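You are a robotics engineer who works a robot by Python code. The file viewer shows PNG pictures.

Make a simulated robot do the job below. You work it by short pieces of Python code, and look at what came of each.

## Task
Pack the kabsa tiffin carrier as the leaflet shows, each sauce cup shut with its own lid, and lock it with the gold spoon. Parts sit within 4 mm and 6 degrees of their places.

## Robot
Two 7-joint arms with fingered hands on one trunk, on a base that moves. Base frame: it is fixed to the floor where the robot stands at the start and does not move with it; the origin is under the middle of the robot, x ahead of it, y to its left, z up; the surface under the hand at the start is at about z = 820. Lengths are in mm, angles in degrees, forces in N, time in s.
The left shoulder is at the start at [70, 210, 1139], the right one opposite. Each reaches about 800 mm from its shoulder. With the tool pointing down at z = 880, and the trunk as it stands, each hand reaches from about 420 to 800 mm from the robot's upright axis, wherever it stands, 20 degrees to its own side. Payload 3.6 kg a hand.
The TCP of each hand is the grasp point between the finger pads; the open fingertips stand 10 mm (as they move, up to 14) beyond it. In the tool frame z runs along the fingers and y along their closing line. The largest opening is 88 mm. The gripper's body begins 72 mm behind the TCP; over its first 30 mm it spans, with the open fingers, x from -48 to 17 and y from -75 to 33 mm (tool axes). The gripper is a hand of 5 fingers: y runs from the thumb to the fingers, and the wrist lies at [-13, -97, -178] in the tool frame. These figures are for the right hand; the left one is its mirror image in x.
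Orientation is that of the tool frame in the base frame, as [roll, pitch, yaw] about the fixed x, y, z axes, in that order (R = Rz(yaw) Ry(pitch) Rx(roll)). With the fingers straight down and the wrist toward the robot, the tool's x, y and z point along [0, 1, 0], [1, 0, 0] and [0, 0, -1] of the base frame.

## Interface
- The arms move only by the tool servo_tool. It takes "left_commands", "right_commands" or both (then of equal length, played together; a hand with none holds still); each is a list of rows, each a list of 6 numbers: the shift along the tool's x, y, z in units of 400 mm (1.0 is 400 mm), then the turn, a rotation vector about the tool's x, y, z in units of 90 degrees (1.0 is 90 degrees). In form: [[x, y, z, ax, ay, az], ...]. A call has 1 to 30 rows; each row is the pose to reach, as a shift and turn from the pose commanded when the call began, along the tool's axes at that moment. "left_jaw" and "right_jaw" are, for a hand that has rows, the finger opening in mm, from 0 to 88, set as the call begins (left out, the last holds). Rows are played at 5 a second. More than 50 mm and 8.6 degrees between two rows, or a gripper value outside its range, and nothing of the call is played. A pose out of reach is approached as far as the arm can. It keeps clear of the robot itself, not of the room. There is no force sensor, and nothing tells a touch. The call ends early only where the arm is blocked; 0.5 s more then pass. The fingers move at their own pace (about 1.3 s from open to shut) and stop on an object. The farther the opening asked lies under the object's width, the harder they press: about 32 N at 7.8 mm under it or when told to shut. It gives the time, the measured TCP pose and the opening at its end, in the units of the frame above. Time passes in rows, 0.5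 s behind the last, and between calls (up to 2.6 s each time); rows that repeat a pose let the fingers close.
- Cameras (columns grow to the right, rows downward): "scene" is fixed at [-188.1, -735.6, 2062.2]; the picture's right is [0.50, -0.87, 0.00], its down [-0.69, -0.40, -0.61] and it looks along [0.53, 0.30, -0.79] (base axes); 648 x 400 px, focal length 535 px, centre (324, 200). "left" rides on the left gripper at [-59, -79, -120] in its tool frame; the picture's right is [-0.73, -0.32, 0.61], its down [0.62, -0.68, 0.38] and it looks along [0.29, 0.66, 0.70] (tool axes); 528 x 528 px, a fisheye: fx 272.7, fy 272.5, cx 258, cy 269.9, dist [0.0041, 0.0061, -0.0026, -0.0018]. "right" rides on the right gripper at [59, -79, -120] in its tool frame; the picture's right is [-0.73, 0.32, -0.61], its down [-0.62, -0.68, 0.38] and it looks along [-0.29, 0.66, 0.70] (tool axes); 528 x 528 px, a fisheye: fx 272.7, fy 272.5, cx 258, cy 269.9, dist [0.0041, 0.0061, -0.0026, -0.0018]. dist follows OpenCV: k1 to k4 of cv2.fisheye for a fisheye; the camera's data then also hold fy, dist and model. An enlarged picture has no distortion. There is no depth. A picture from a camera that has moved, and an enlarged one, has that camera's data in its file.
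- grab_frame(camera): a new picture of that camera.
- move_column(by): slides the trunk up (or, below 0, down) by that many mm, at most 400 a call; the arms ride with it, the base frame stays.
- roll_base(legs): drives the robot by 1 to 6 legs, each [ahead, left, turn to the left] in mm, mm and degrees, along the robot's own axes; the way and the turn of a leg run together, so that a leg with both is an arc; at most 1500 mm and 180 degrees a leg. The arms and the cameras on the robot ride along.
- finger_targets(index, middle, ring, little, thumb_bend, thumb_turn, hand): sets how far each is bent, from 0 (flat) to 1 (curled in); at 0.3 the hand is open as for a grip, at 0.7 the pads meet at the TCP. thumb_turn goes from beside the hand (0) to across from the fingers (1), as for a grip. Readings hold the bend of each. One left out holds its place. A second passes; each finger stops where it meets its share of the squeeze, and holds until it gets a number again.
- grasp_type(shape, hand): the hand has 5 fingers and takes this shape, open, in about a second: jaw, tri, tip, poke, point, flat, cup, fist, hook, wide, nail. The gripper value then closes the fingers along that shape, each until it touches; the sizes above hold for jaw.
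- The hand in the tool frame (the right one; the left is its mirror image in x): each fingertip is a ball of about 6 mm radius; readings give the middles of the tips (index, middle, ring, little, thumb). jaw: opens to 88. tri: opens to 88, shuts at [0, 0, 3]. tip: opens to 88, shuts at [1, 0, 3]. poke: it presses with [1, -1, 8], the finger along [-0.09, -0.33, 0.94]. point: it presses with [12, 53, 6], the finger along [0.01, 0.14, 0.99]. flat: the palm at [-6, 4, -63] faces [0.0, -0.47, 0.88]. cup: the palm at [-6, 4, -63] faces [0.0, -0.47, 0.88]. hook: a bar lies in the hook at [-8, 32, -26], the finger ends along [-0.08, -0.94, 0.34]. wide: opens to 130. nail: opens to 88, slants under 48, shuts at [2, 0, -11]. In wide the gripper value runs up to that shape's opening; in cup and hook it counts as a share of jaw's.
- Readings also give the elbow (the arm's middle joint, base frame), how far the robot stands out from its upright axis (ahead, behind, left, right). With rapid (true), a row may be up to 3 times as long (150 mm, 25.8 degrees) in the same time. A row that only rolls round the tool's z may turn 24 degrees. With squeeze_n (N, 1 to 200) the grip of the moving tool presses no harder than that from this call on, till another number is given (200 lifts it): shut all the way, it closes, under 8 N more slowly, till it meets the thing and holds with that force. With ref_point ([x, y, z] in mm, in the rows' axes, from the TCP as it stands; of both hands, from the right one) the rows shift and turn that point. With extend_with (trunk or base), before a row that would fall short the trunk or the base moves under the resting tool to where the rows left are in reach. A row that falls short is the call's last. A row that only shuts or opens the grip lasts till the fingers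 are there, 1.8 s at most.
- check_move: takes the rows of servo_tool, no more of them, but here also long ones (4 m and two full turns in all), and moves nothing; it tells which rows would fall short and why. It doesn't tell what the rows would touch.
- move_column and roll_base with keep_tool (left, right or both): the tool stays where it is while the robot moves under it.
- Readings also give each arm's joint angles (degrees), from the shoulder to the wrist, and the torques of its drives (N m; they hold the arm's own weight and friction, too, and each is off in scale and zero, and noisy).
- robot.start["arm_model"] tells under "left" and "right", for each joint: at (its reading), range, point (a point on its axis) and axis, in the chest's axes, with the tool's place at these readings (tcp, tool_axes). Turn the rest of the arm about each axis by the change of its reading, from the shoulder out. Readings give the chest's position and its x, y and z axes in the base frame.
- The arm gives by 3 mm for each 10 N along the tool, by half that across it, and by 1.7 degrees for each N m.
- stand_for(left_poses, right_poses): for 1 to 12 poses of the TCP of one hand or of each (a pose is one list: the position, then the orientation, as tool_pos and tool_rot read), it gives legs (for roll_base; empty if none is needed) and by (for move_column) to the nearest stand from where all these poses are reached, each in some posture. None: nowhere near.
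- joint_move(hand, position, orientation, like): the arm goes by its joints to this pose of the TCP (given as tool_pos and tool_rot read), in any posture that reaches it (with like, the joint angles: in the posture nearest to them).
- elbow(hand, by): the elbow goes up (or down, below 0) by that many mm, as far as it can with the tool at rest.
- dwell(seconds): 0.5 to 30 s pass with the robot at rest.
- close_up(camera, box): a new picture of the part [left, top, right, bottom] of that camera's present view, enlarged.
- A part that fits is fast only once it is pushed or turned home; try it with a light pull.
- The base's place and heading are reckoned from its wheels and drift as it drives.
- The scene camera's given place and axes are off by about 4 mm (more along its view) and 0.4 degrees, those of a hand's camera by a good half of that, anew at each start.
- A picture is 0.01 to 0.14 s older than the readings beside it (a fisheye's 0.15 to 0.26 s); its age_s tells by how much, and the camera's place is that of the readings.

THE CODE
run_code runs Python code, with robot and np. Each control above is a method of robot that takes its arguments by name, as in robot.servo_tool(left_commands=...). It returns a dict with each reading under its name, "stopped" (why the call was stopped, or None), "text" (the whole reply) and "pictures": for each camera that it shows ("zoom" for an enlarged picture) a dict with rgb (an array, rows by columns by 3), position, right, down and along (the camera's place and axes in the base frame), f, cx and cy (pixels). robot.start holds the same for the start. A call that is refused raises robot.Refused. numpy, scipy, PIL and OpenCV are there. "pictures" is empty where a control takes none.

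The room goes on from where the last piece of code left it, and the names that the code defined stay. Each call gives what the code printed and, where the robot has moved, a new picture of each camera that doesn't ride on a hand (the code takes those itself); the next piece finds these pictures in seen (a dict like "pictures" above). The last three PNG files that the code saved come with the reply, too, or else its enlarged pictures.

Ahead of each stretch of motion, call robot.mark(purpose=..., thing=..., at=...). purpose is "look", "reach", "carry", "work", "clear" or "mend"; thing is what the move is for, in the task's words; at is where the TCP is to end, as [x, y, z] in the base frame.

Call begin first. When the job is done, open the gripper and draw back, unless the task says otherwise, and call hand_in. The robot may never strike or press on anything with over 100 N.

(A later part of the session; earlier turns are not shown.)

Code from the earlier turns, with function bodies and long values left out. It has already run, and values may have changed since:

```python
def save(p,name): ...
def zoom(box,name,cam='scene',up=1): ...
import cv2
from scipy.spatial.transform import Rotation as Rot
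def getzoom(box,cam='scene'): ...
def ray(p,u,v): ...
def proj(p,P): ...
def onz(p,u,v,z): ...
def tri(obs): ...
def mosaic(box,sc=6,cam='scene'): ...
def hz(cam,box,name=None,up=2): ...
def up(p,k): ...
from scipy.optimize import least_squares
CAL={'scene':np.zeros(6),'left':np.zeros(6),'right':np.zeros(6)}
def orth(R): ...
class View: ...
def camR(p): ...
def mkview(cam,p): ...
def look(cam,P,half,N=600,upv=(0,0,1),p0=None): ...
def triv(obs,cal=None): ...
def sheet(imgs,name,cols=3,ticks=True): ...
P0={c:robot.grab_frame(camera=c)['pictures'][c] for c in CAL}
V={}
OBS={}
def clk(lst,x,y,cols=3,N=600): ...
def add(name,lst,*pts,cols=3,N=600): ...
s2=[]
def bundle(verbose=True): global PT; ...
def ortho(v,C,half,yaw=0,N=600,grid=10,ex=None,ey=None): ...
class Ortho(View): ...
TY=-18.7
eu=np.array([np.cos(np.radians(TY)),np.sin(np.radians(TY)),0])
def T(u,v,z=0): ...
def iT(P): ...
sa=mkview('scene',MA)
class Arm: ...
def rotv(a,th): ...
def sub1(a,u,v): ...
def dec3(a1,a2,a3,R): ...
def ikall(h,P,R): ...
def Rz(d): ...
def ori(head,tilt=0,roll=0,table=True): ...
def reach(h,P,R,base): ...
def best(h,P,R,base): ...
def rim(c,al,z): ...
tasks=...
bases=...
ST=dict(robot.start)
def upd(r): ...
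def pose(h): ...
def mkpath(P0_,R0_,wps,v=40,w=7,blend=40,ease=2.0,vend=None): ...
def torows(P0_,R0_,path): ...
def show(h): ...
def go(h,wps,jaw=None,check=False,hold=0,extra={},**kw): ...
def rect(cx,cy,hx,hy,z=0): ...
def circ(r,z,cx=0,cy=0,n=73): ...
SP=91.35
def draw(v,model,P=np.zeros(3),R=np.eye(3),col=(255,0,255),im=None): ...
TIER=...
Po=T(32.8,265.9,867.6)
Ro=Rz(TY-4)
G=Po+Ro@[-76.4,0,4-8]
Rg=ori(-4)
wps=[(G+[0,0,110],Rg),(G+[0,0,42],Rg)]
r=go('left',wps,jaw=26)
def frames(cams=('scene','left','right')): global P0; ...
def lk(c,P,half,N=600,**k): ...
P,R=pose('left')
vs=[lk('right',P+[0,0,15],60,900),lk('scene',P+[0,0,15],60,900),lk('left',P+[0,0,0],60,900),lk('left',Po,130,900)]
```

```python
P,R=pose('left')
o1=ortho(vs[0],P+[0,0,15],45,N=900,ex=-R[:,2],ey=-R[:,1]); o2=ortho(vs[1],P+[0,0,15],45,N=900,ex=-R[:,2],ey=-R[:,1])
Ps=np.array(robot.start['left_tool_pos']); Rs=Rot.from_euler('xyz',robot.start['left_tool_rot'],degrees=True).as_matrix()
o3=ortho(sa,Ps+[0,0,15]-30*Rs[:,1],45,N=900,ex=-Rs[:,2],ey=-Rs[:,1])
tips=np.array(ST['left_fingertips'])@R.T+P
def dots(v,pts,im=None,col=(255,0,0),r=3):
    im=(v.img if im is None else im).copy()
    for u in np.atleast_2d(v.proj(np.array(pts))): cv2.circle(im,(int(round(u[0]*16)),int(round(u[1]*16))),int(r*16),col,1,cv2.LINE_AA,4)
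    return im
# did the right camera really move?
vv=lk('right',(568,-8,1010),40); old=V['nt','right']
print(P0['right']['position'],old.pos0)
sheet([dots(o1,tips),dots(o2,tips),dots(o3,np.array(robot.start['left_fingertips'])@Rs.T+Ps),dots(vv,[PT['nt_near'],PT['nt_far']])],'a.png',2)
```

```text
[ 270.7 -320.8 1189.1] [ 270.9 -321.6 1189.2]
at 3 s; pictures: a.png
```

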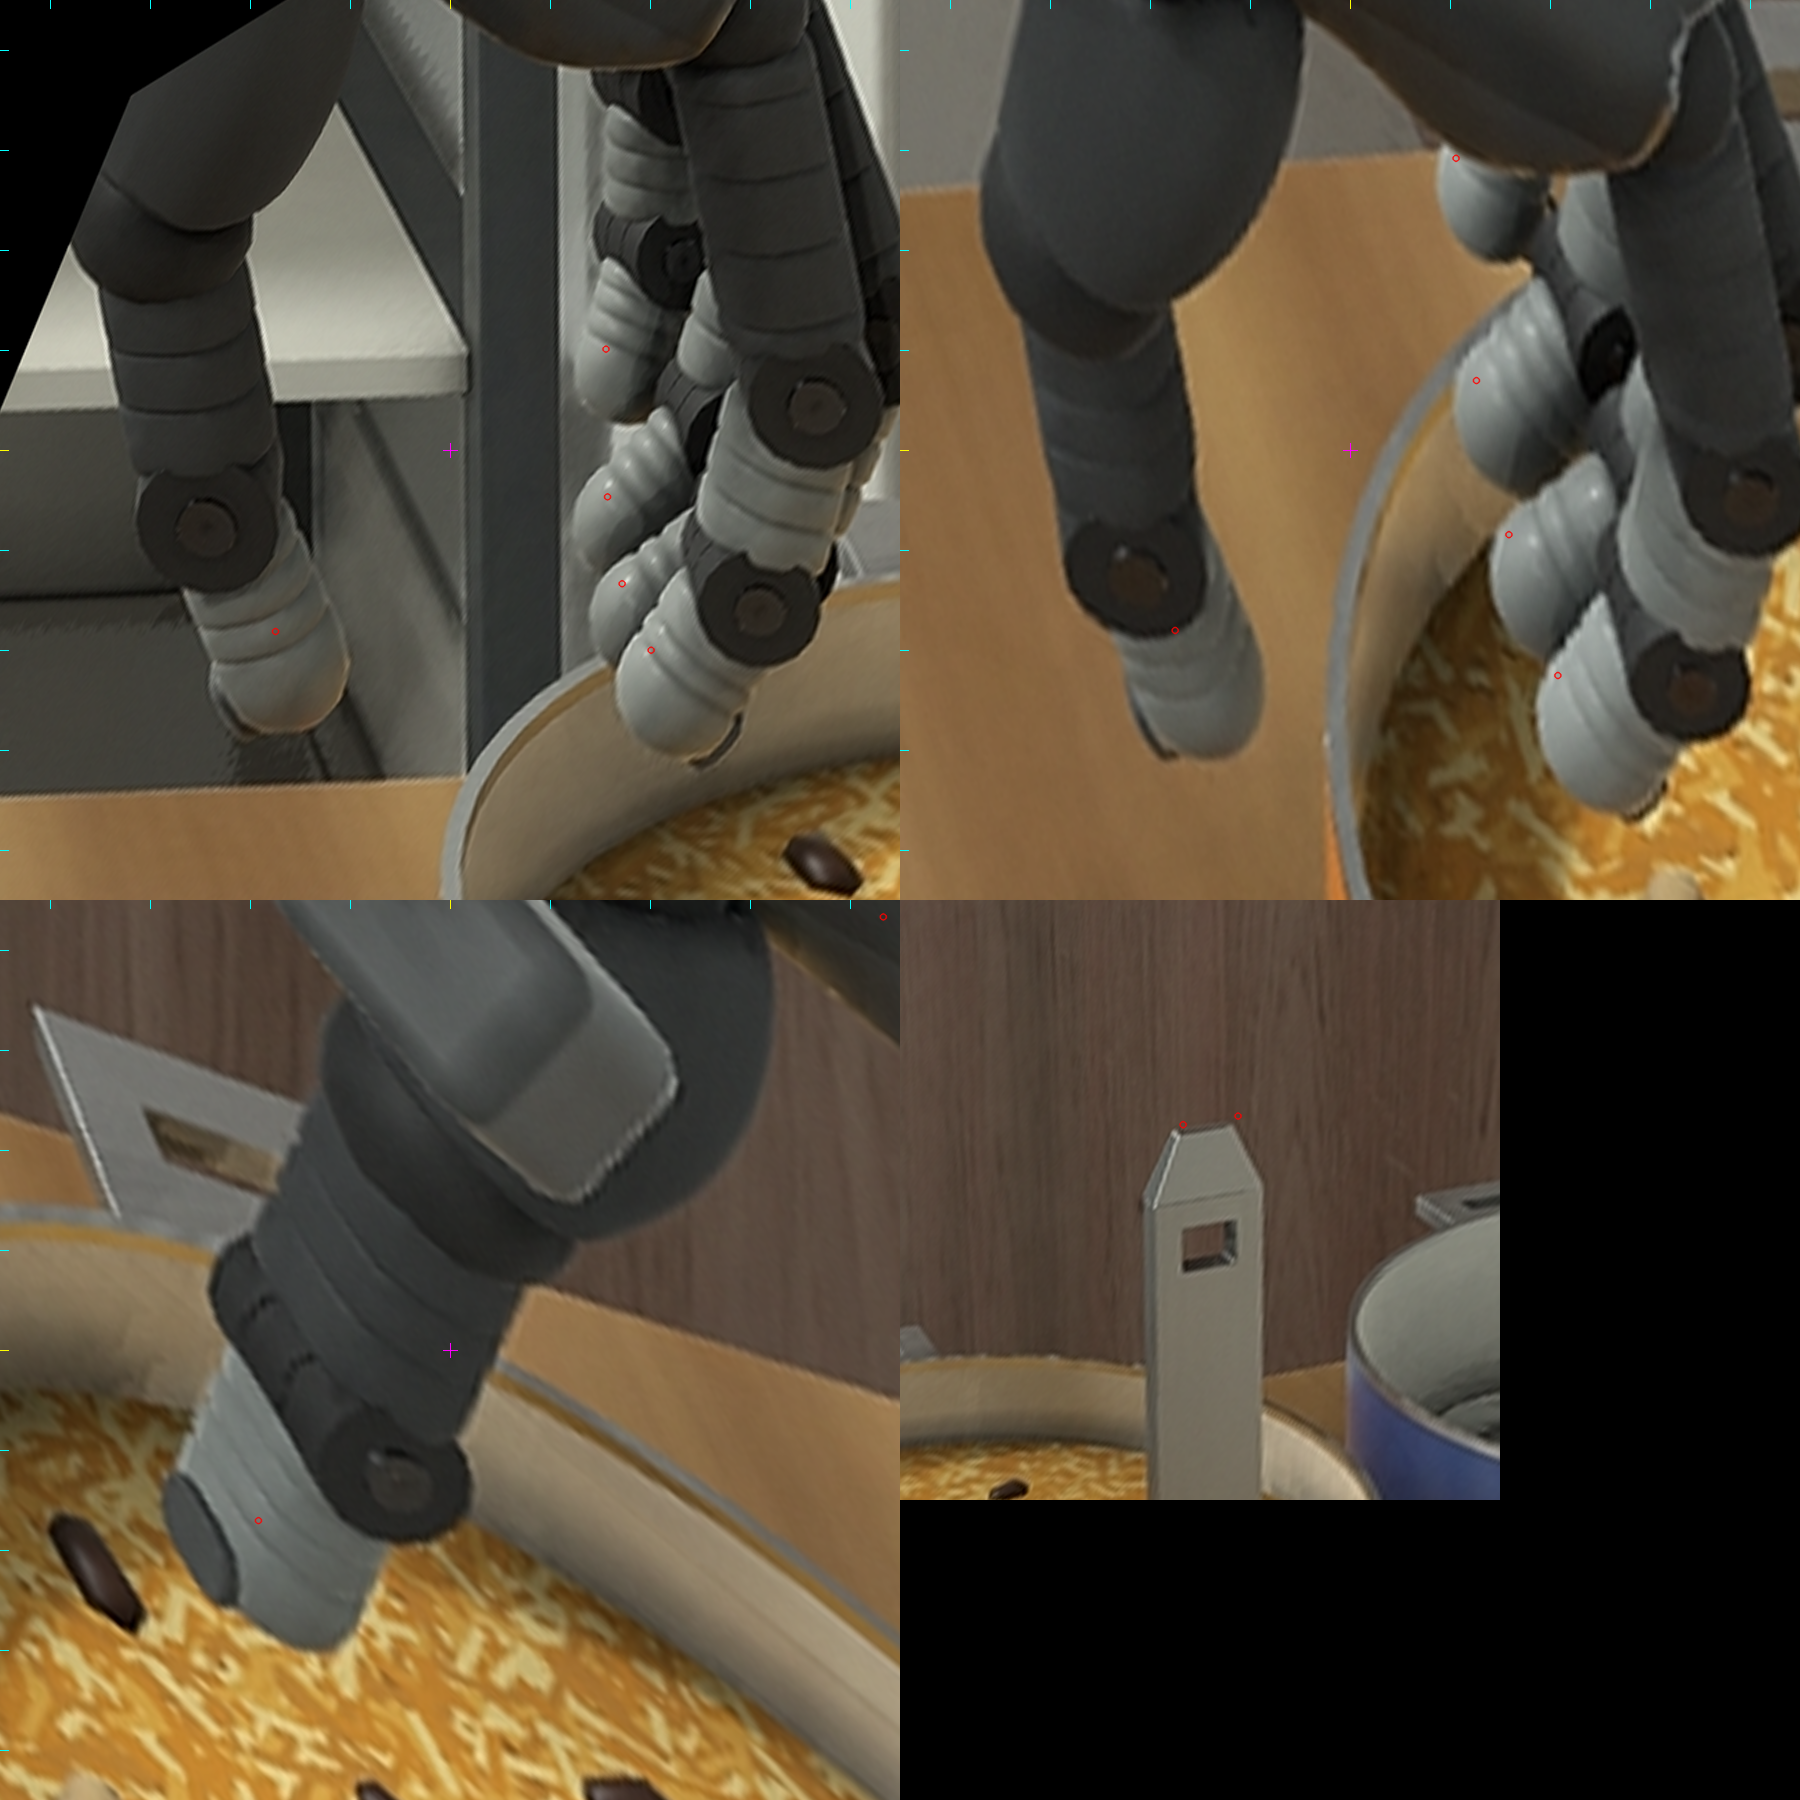

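```python
s4=[lk('left',PT['bear_near']+[20,-10,0],40),lk('left',PT['oear_near']+[15,0,0],30),lk('left',P+R@[0,10,0],30),
    lk('right',PT['bear_near']+[20,-10,0],40),lk('right',P+R@[0,0,0],30),lk('scene',P+R@[0,0,0],30),
    lk('right',PT['wt_near'],30),lk('right',PT['cear_near'],40),lk('right',PT['leaf_tl'],40)]
ims=[dots(v,list(PT.values())+list(tips)) for v in s4]
sheet(ims,'a.png')
```

```text
at 3 s; pictures: a.png
```

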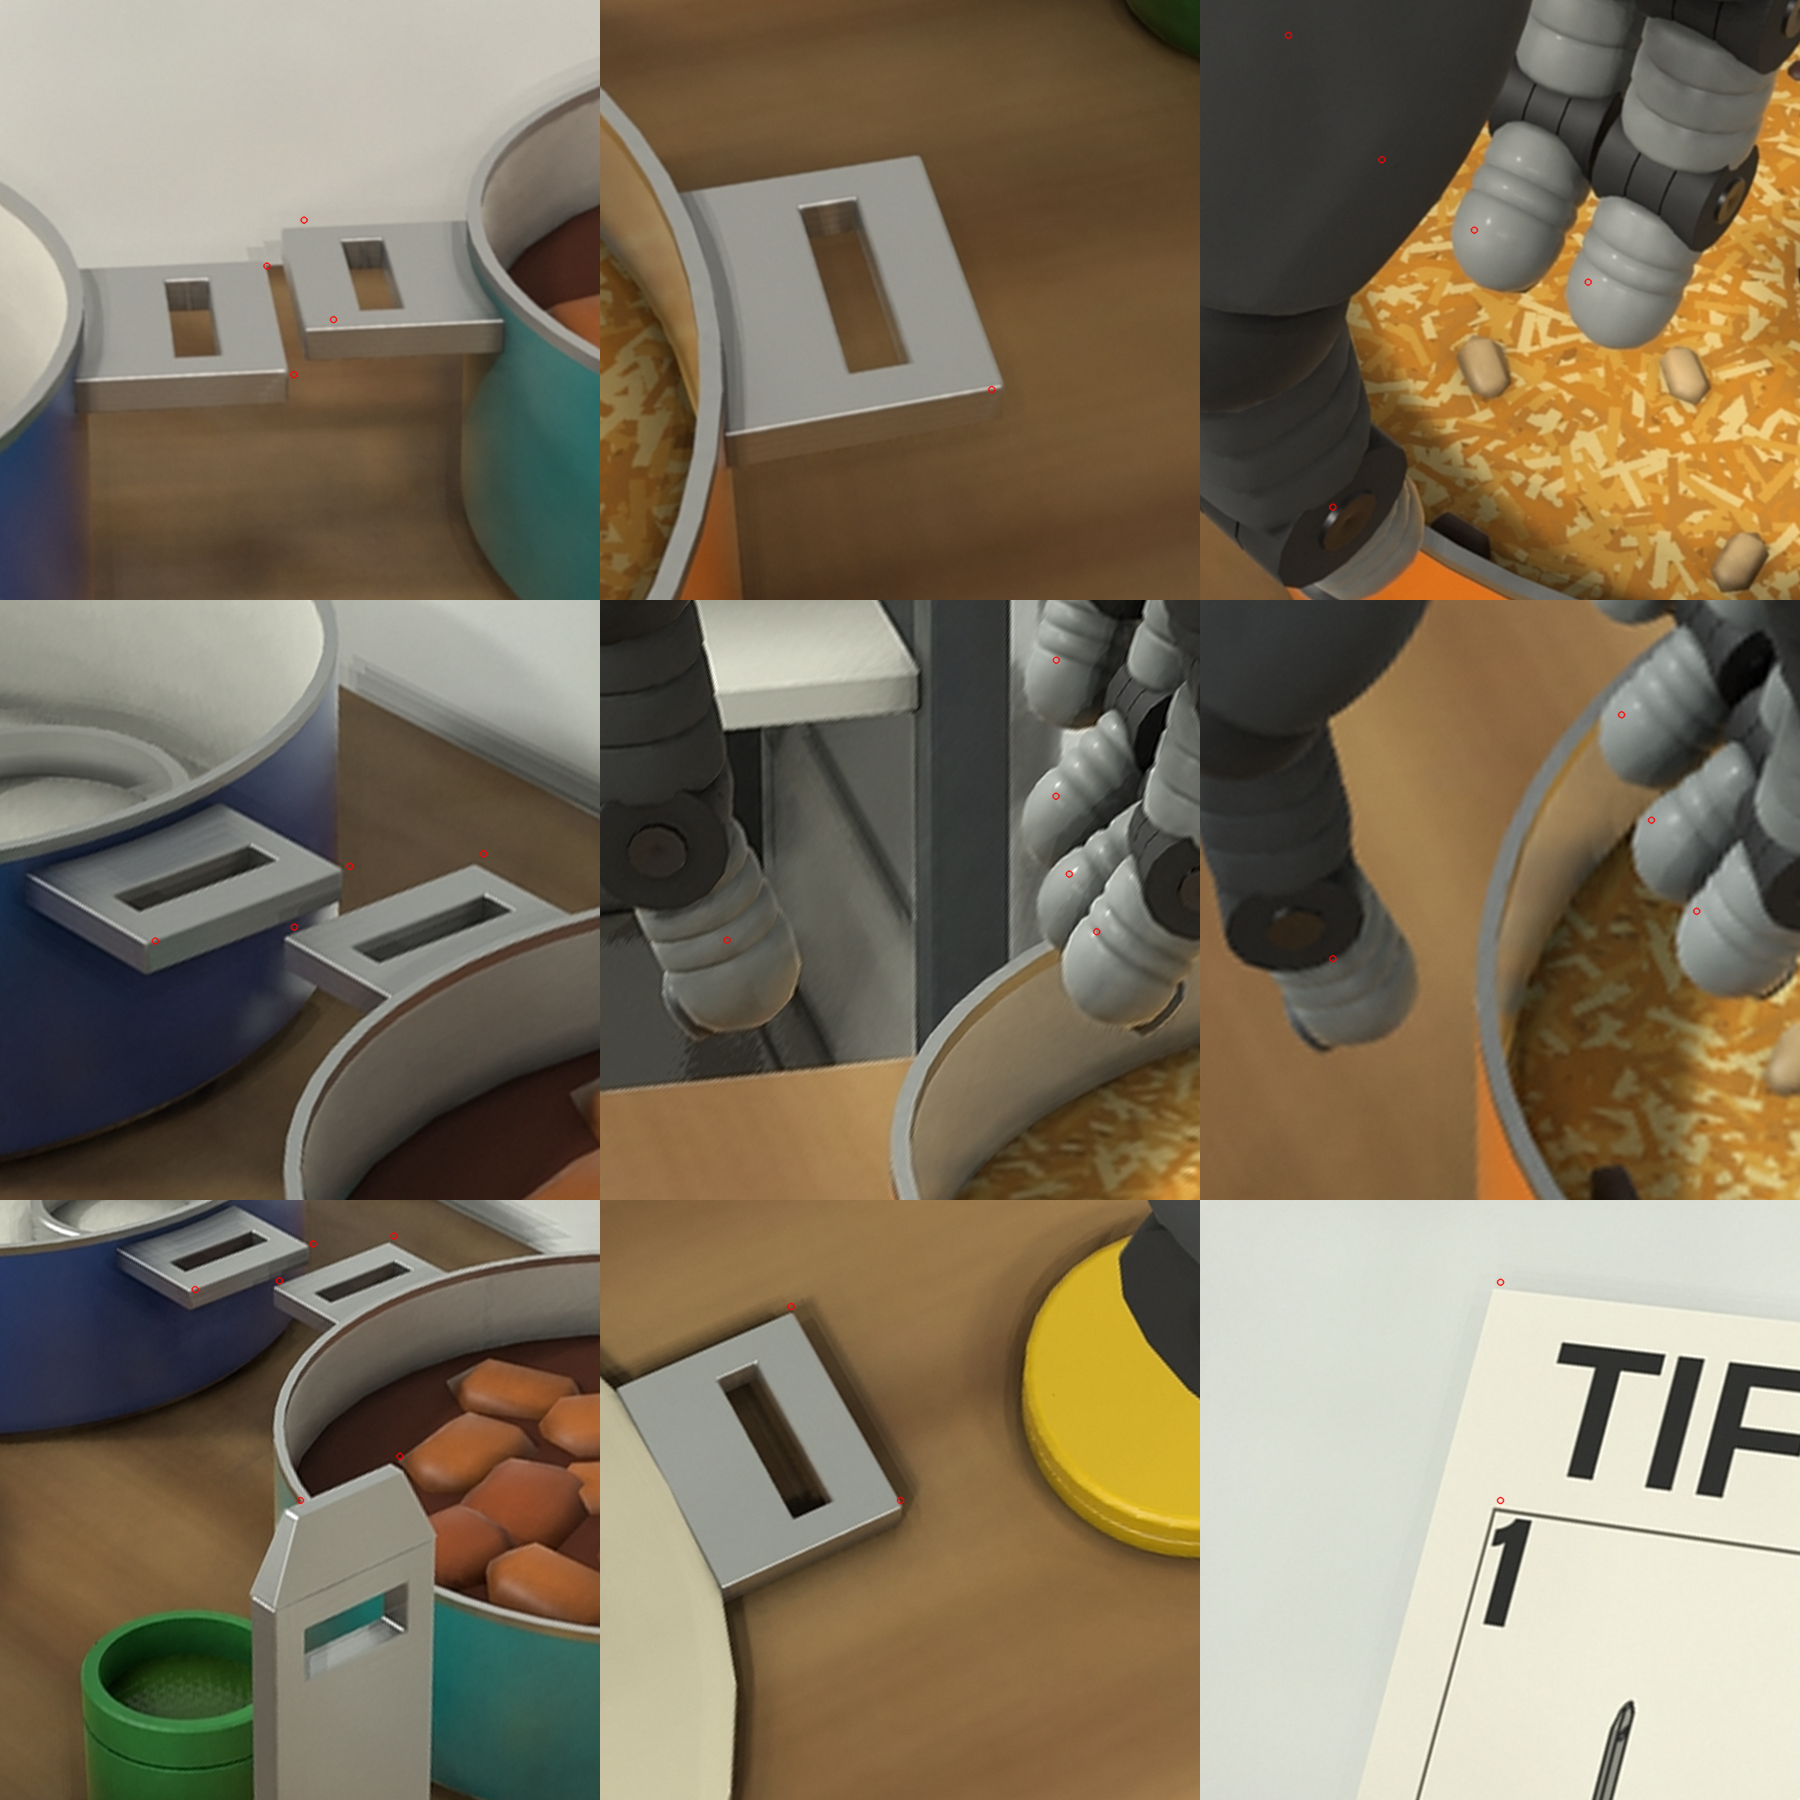

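```python
new=lk('scene',(800,12,872),45); old=s2[0]
def rewarp(v,ref):
    K=lambda a:np.array([[a.f,0,a.cx],[0,a.f,a.cy],[0,0,1]])
    return cv2.warpPerspective(v.img,K(v)@v.Rv.T@ref.Rv@np.linalg.inv(K(ref)),ref.img.shape[1::-1],flags=cv2.INTER_CUBIC|cv2.WARP_INVERSE_MAP)
n2=rewarp(new,old)
d=np.clip(np.abs(n2.astype(int)-old.img)*3,0,255).astype('uint8')
sheet([dots(old,list(PT.values())),n2,d,dots(s2[1],list(PT.values())),dots(s2[2],list(PT.values())),rewarp(s4[3],s2[2])],'a.png')
```

```text
at 3 s; pictures: a.png
```

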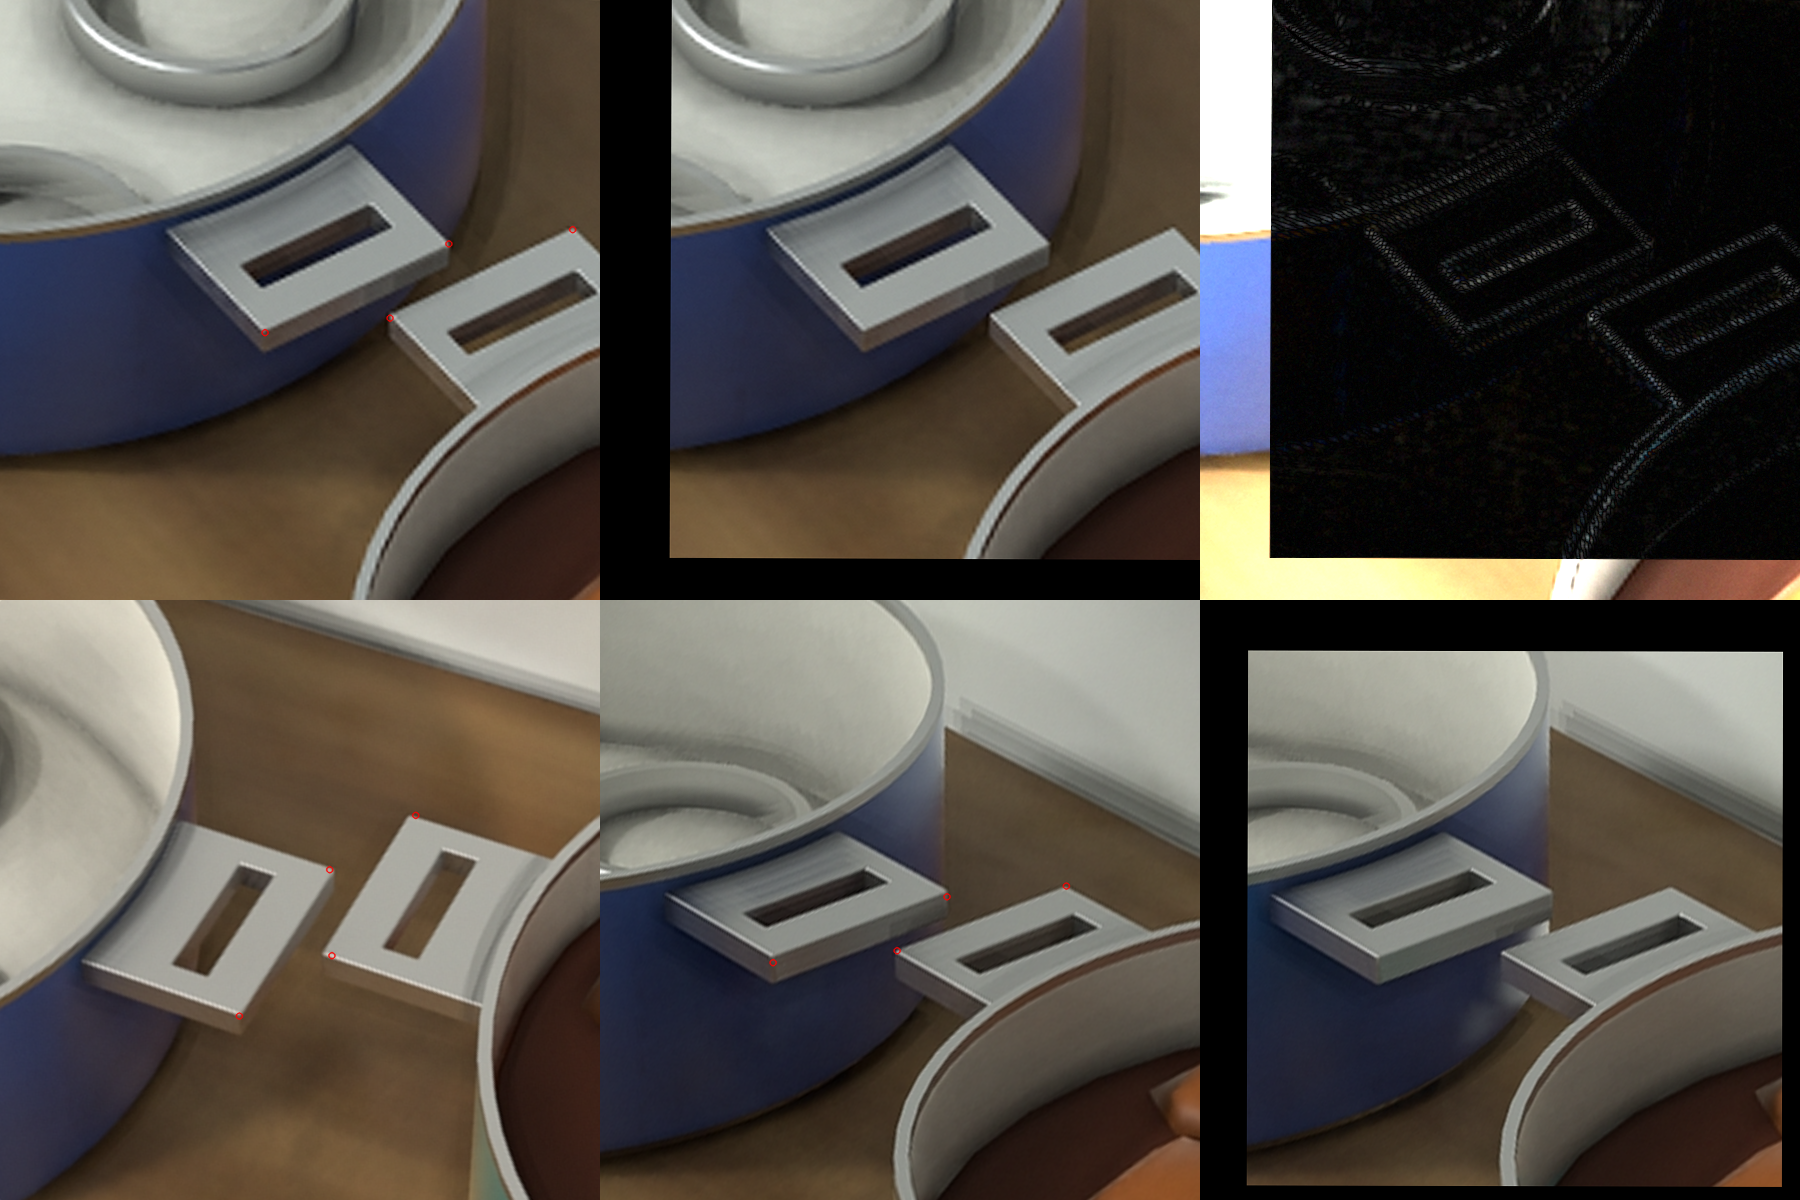

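```python
STOP={}
def vkey(v): return (v.cam,)+tuple(np.round(v.pos0,1))
def _pose(s,cal=None):
    cal=cal or CAL; st=cal.get('STOP',STOP) if cal is not CAL else STOP
    c=cal[s.cam]+st.get(vkey(s),0)
    return s.pos0+s.R0@c[:3], s.R0@Rot.from_rotvec(np.radians(c[3:])).as_matrix()@s.Rv
View.pose=_pose
add('bear_near',s4,(286,372),(147,945)); add('bear_far',s4,(263,261),(341,870))
add('tear_near',s4,(306,329),(286,939)); add('tear_far',s4,(282,228),(475,865))
add('oear_near',s4,(1002,386)); add('oear_far',s4,(919,155))
add('wt_near',s4,(292,1514)); add('wt_far',s4,(392,1467)); add('cear_near',s4,(902,1506)); add('cear_far',s4,(792,1313))
add('leaf_tl',s4,(1494,1509)); add('leaf_top',s4,(1493,1289))
OBS['nt_near'].append((vv,277,232)); OBS['nt_far'].append((vv,330,225))
# fingertips: (hand camera view at that stop, tip in its nominal camera frame)
MOUNT={'left':np.array([-59,-79,-120.]),'right':np.array([59,-79,-120.])}
TIPS={}
def addtip(name,h,hv,k):
    P,R=pose(h); TIPS[name]=(hv,P+R@np.array(ST[h+'_fingertips'][k]))
add('li',s4,(1622,293),(1117,970),(1734,940)); addtip('li','left',s4[2],0)
add('lm',s4,(1508,236),(1692,845)); addtip('lm','left',s4[2],1)
add('lt',s4,(737,971),(1355,987)); addtip('lt','left',s4[2],4)
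SAMEZ=[['nt_near','nt_far','wt_near','wt_far'],['bear_near','bear_far'],['tear_near','tear_far'],['oear_near','oear_far'],['cear_near','cear_far'],['nf_near','nf_far','npost_foot']]
TIPSIG=0.8
def bundle(verbose=True,only=None):
    global PT
    names=[n for n in OBS if len({vkey(v) for v,_,_ in OBS[n]})>1]
    keys=sorted({vkey(v) for n in names for v,_,_ in OBS[n] if v.cam!='scene'})
    X0=np.array([triv(OBS[n])[0] for n in names]); cams=['scene','left','right']; k0=18+6*len(keys)
    def un(x):
        cal={c:x[6*i:6*i+6] for i,c in enumerate(cams)}; cal['STOP']={k:x[18+6*i:24+6*i] for i,k in enumerate(keys)}
        return cal,x[k0:].reshape(-1,3)
    def res(x):
        cal,X=un(x); r=[]; cache={}
        for n,P in zip(names,X):
            for v,u,w in OBS[n]:
                if id(v) not in cache: cache[id(v)]=v.pose(cal)
                o,Rr=cache[id(v)]; d=(P-o)@Rr
                r+=[(d[0]-(u-v.cx)/v.f*d[2])/0.25,(d[1]-(w-v.cy)/v.f*d[2])/0.25]
            if n in TIPS:
                hv,Q=TIPS[n]; c=cal['STOP'][vkey(hv)]
                Q2=hv.pos0+hv.R0@(c[:3]+Rot.from_rotvec(np.radians(c[3:])).as_matrix()@hv.R0.T@(Q-hv.pos0)); r+=list((P-Q2)/TIPSIG)
        r+=list(cal['scene']/[4,4,7,.4,.4,.4])
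        for c in('left','right'): r+=list(cal[c]/[2,2,3,.22,.22,.22])
        for k in keys: r+=list(cal['STOP'][k]/[.6,.6,.6,.08,.08,.08])
        for g in SAMEZ:
            z=np.array([X[names.index(n),2] for n in g if n in names])
            if len(z)>1: r+=list((z-z.mean())/0.2)
        return np.array(r)
    x0=np.r_[np.concatenate([CAL[c] for c in cams]+[STOP.get(k,np.zeros(6)) for k in keys]),X0.ravel()]
    s=least_squares(res,x0,method='lm')
    cal,X=un(s.x); CAL.update({c:cal[c].copy() for c in cams}); STOP.update(cal['STOP']); PT=dict(zip(names,X))
    sd=np.sqrt(np.diag(np.linalg.inv(s.jac.T@s.jac))); print('cost',s.cost,len(s.fun)-len(s.x))
    if verbose:
        for i,c in enumerate(cams): print(c,np.round(CAL[c],2).tolist(),np.round(sd[6*i:6*i+6],2).tolist())
        for k in keys: print(k[0],np.round(STOP[k],2).tolist())
        for i,n in enumerate(names):
            if only is None or n in only: print(n,iT(PT[n]),triv(OBS[n])[1],sd[k0+3*i:k0+3+3*i],(PT[n]-TIPS[n][1]) if n in TIPS else '')
bundle()
```

```text
cost 33.64382625342374 115
scene [-1.34, 0.55, -2.55, -0.19, -0.39, -0.12] [2.54, 2.44, 4.03, 0.1, 0.09, 0.13]
left [-2.04, 1.91, -2.84, -0.05, -0.1, 0.03] [0.57, 0.58, 1.07, 0.12, 0.12, 0.14]
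right [-0.43, -2.63, 2.24, -0.1, -0.08, 0.06] [1.19, 1.21, 1.34, 0.13, 0.11, 0.11]
left [0.24, 0.11, 0.16, 0.0, 0.07, 0.09]
left [-0.04, -0.11, -0.31, 0.0, -0.06, -0.09]
right [0.41, -0.42, -0.11, -0.02, 0.01, 0.03]
right [-0.45, 0.19, 0.2, 0.01, -0.02, -0.02]
nt_near [  -5.9   94.  1022.3] [0.23, 0.02, 0.05, 0.22] [0.8 0.7 0.8] 
nt_far [   2.1   94.1 1022.1] [0.19, 0.02, 0.24, 0.12] [0.8 0.7 0.8] 
wt_near [  -8.8  -89.2 1022.2] [0.12, 0.27, 0.22] [1.  0.9 0.9] 
wt_far [   4.6  -88.9 1022.2] [0.22, 0.28, 0.06] [1.  0.9 0.9] 
nf_near [-18.8 101.3 829.8] [0.13, 0.04, 0.1] [0.9 0.8 1. ] 
nf_far [ 14.6 101.1 829.9] [0.11, 0.11] [0.9 0.9 1. ] 
npost_foot [ -9.4  92.  830. ] [0.16, 0.25, 0.12] [0.9 0.8 1. ] 
oear_near [  6.6 166.6 869. ] [0.13, 0.26, 0.24, 0.33, 0.1] [0.8 0.8 0.9] 
bear_near [190.8 188.8 867.2] [0.05, 0.11, 0.23, 0.15, 0.14, 0.19] [1.  0.9 1.1] 
bear_far [224.3 188.9 867.4] [0.47, 0.24, 0.24, 0.47, 0.06, 0.05] [1.1 1.  1.1] 
tear_near [210.9 184.3 863.3] [0.19, 0.28, 0.12, 0.2, 0.12, 0.03] [1.1 0.9 1.1] 
tear_far [244.7 184.5 863.4] [0.67, 0.17, 0.15, 0.27, 0.04, 0.15] [1.1 1.  1.1] 
leaf_bl [117.3 -46.  834.2] [0.1, 0.02, 0.11] [1.1 1.  1.1] 
oear_far [ 40.3 164.3 869.1] [0.01, 0.01] [0.8 0.8 0.9] 
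cear_near [ -18.9 -379.4  826.5] [0.0, 0.11, 0.11] [1.5 1.5 1.4] 
cear_far [  14.6 -379.4  826.5] [0.15, 0.12, 0.06] [1.5 1.5 1.4] 
leaf_tl [ 248.3  -45.8 1060.2] [0.1, 0.08, 0.12, 0.06] [1.1 1.1 1.1] 
leaf_top [ 263.6  -36.9 1086.4] [0.22, 0.13, 0.18, 0.11] [1.1 1.1 1.2] 
li [-27.  264.8 902.3] [0.09, 0.15, 0.21] [0.7 0.7 0.7] [-0.1 -0.6 -0.8]
lm [-25.8 279.  902.5] [0.14, 0.14] [0.7 0.7 0.8] [ 0.3 -0.6 -0.4]
lt [-64.2 272.9 902.3] [0.25, 0.25] [0.7 0.8 0.8] [-1.   0.2 -0.2]
at 3 s; pictures: none, as the robot has not moved
```

```python
Po=T(30.4,267.7,869.0); Ro=Rz(TY-3.9)
FC=T(-2.0,2.5,0)
for t in(20,30,40):
  for n,Pq in(('pick',rim((30,268),176,861)),('hi',rim((-2,2.5),180,1025)),('lo',rim((-2,2.5),180,868))):
    print(t,n,round(best('left',Pq,ori(0,t),(-542,-82,18.7,1139))[0]),end=' | ')
print()
CMD={'left':(G+[0,0,42],Rg),'right':(np.array([349.5,-380.7,1069.]),ori(0,table=False))}
def go(h,wps,jaw=None,check=False,hold=0,extra={},**kw):
    P,R=CMD[h]; path=mkpath(P,R,wps,**kw); path+= [path[-1]]*hold
    if check:
        rows=torows(P,R,path)
        if len(rows)>30: rows=[rows[int(round(i))] for i in np.linspace(0,len(rows)-1,30)]
        r=robot.check_move(**{h+'_commands':rows}); print(len(path),'rows:',r['text'].split('\n'+h+' fingertips')[0]); return 'every row is in reach' in r['text']
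    while path:
        part,path=path[:30],path[30:]; a={h+'_commands':torows(P,R,part)}; a.update(extra)
        if jaw is not None: a[h+'_jaw']=jaw; jaw=None
        r=upd(robot.servo_tool(**a)); P,R=part[-1]; CMD[h]=(P,R)
        err=pose(h)[0]-P; ea=np.degrees(Rot.from_matrix(pose(h)[1]@R.T).as_rotvec())
        if r['stopped'] or np.linalg.norm(err)>6: print('!!',err,r['text'][:700]); break
    show(h); print('  meas-cmd',Rz(-TY)@err,np.round(Rz(-TY)@ea,2).tolist()); return r
G=Po+Ro@[-76.45-1,0,4-11.5]; Rg2=ori(-3.9,25)
robot.mark(purpose='reach',thing='rice tier',at=[float(x) for x in G])
r=upd(robot.grasp_type(shape='tri',hand='left')); print(ST['left_fingertips'])
go('left',[(G+[0,0,36],Rg2)],jaw=24,hold=1); print(ST['left_fingertips'])
frames(); P,R=pose('left'); tips=np.array(ST['left_fingertips'])@R.T+P
vs=[lk('right',P+[0,0,0],70,900),lk('scene',P+[0,0,0],70,900),lk('left',P+[0,0,0],70,900),lk('scene',Po,110,900)]
sheet([dots(v,tips,draw(v,TIER,Po,Ro)) for v in vs],'a.png',2)
```

```text
20 pick 37 | 20 hi 22 | 20 lo 13 | 30 pick 36 | 30 hi 17 | 30 lo 19 | 40 pick 36 | 40 hi 9 | 40 lo 27 | 
[[-7.0, 47.1, 3.2], [8.4, 48.6, 3.5], [21.0, -6.9, -42.4], [30.0, -6.9, -47.9], [-1.0, -49.3, 0.7]]
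left T [-49.7 272.6 897.3] rot [155.2, 0.0, 67.4] gap 23.7 q [75.4, 60.1, -94.4, 111.5, 19.4, -32.2, 68.3] t 5.9 stopped None
  meas-cmd [-2.9 -0.3 -0.2] [0.01, 0.2, 0.0]
[[-6.7, 17.6, 4.0], [6.7, 18.1, 2.6], [21.0, -5.8, -46.0], [30.6, -7.0, -52.4], [-0.4, -17.4, 2.0]]
at 6 s; pictures: scene, a.png
```

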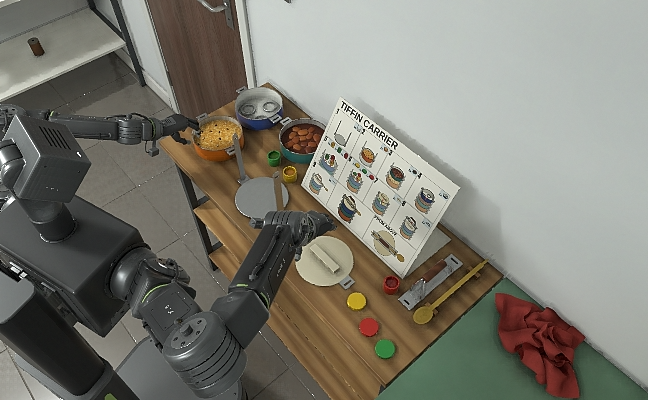

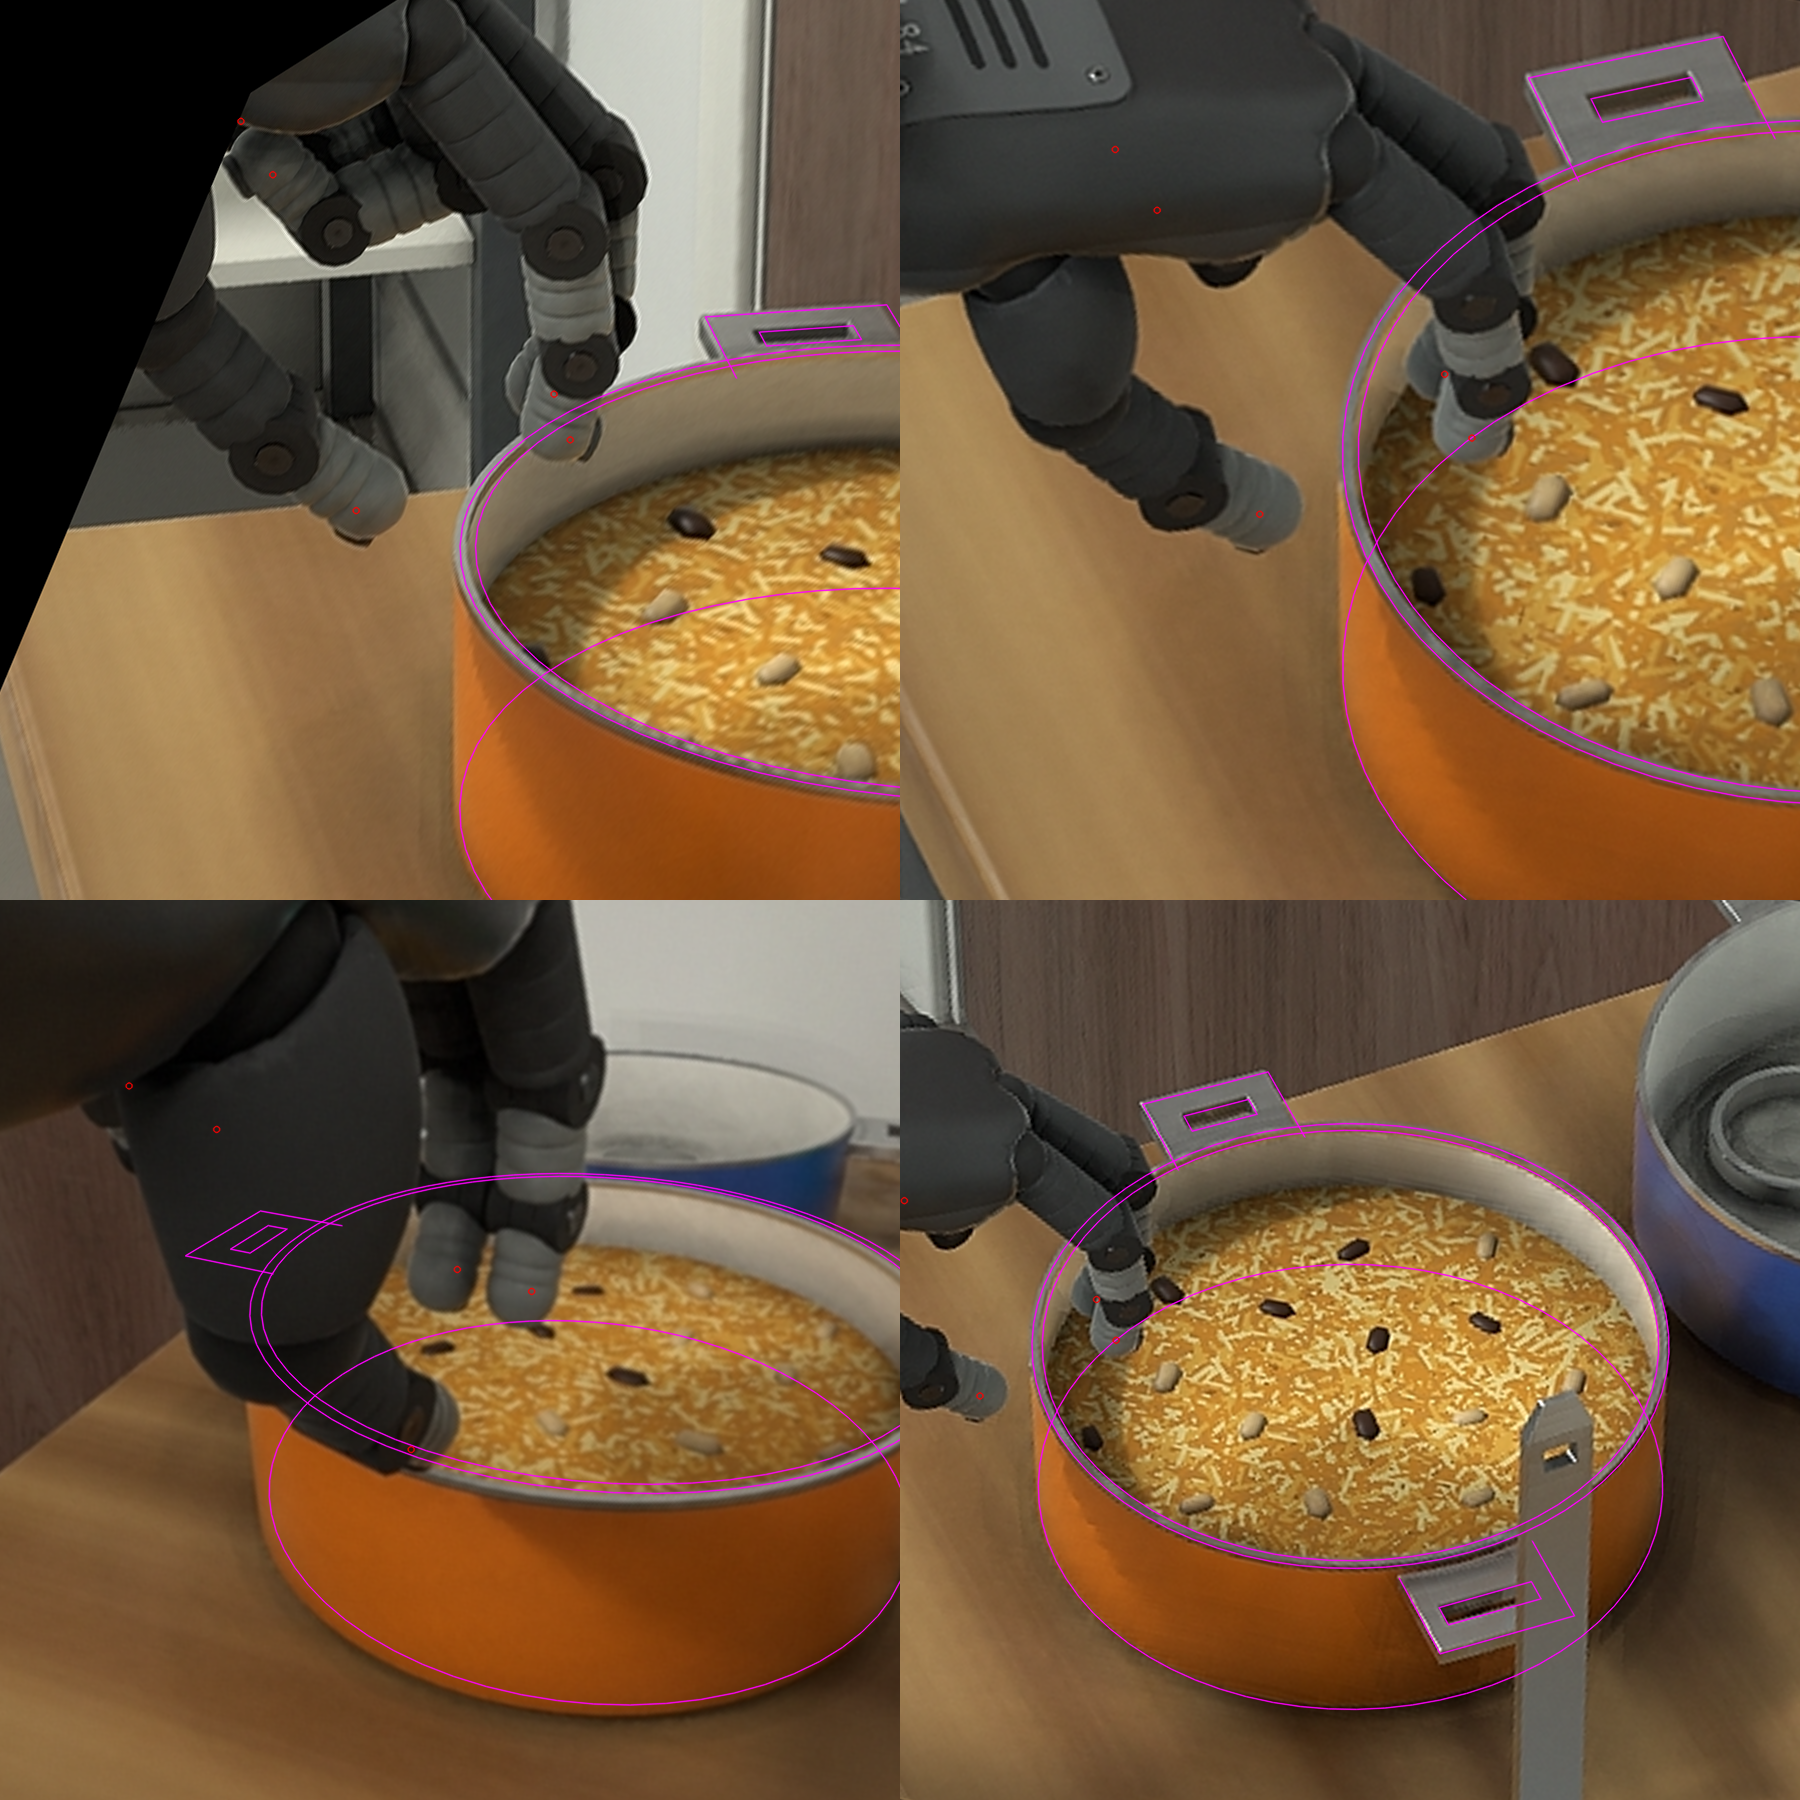

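```python
G2=G+2.2*eu
go('left',[(G2,Rg2)],v=14,ease=1.5)
robot.mark(purpose='reach',thing='rice tier',at=[float(x) for x in G2])
def grip(h,jaw,n=1,**k):
    r=upd(robot.servo_tool(**{h+'_commands':[[0.]*6]*n,h+'_jaw':jaw},**k)); show(h); print(ST[h+'_fingertips']); return r
tq0=ST['left_joint torques']
grip('left',0); print(tq0,ST['left_joint torques'])
def tipsw(h):
    P,R=pose(h); return np.array(ST[h+'_fingertips'])@R.T+P
frames(); P,R=pose('left')
vs=[lk('right',P+[0,0,0],50,900),lk('scene',P+[0,0,0],50,900),lk('right',Po,110,900),lk('scene',Po,110,900)]
sheet([dots(v,tipsw('left'),draw(v,TIER,Po,Ro)) for v in vs],'a.png',2)
```

```text
left T [-45.4 272.4 862.8] rot [155.2, 0.0, 67.4] gap 25.6 q [68.9, 57.8, -92.2, 107.5, 12.5, -30.1, 71.5] t 7.3 stopped None
  meas-cmd [-0.8 -0.6  1.3] [0.01, 0.2, 0.0]
left T [-45.6 272.3 862. ] rot [155.3, 0.0, 67.3] gap 0.0 q [68.9, 57.8, -92.3, 107.5, 12.4, -30.1, 71.5] t 9.5 stopped None
[[-6.7, 3.7, 3.1], [7.1, 4.2, 2.6], [20.9, -6.0, -50.5], [29.9, -6.4, -56.3], [-0.6, -5.7, 1.5]]
[13.32, 2.88, 7.9, 0.59, -0.31, 0.28, 0.04] [14.86, 3.97, 9.39, 0.26, -0.44, 0.38, -0.01]
at 10 s; pictures: scene, a.png
```

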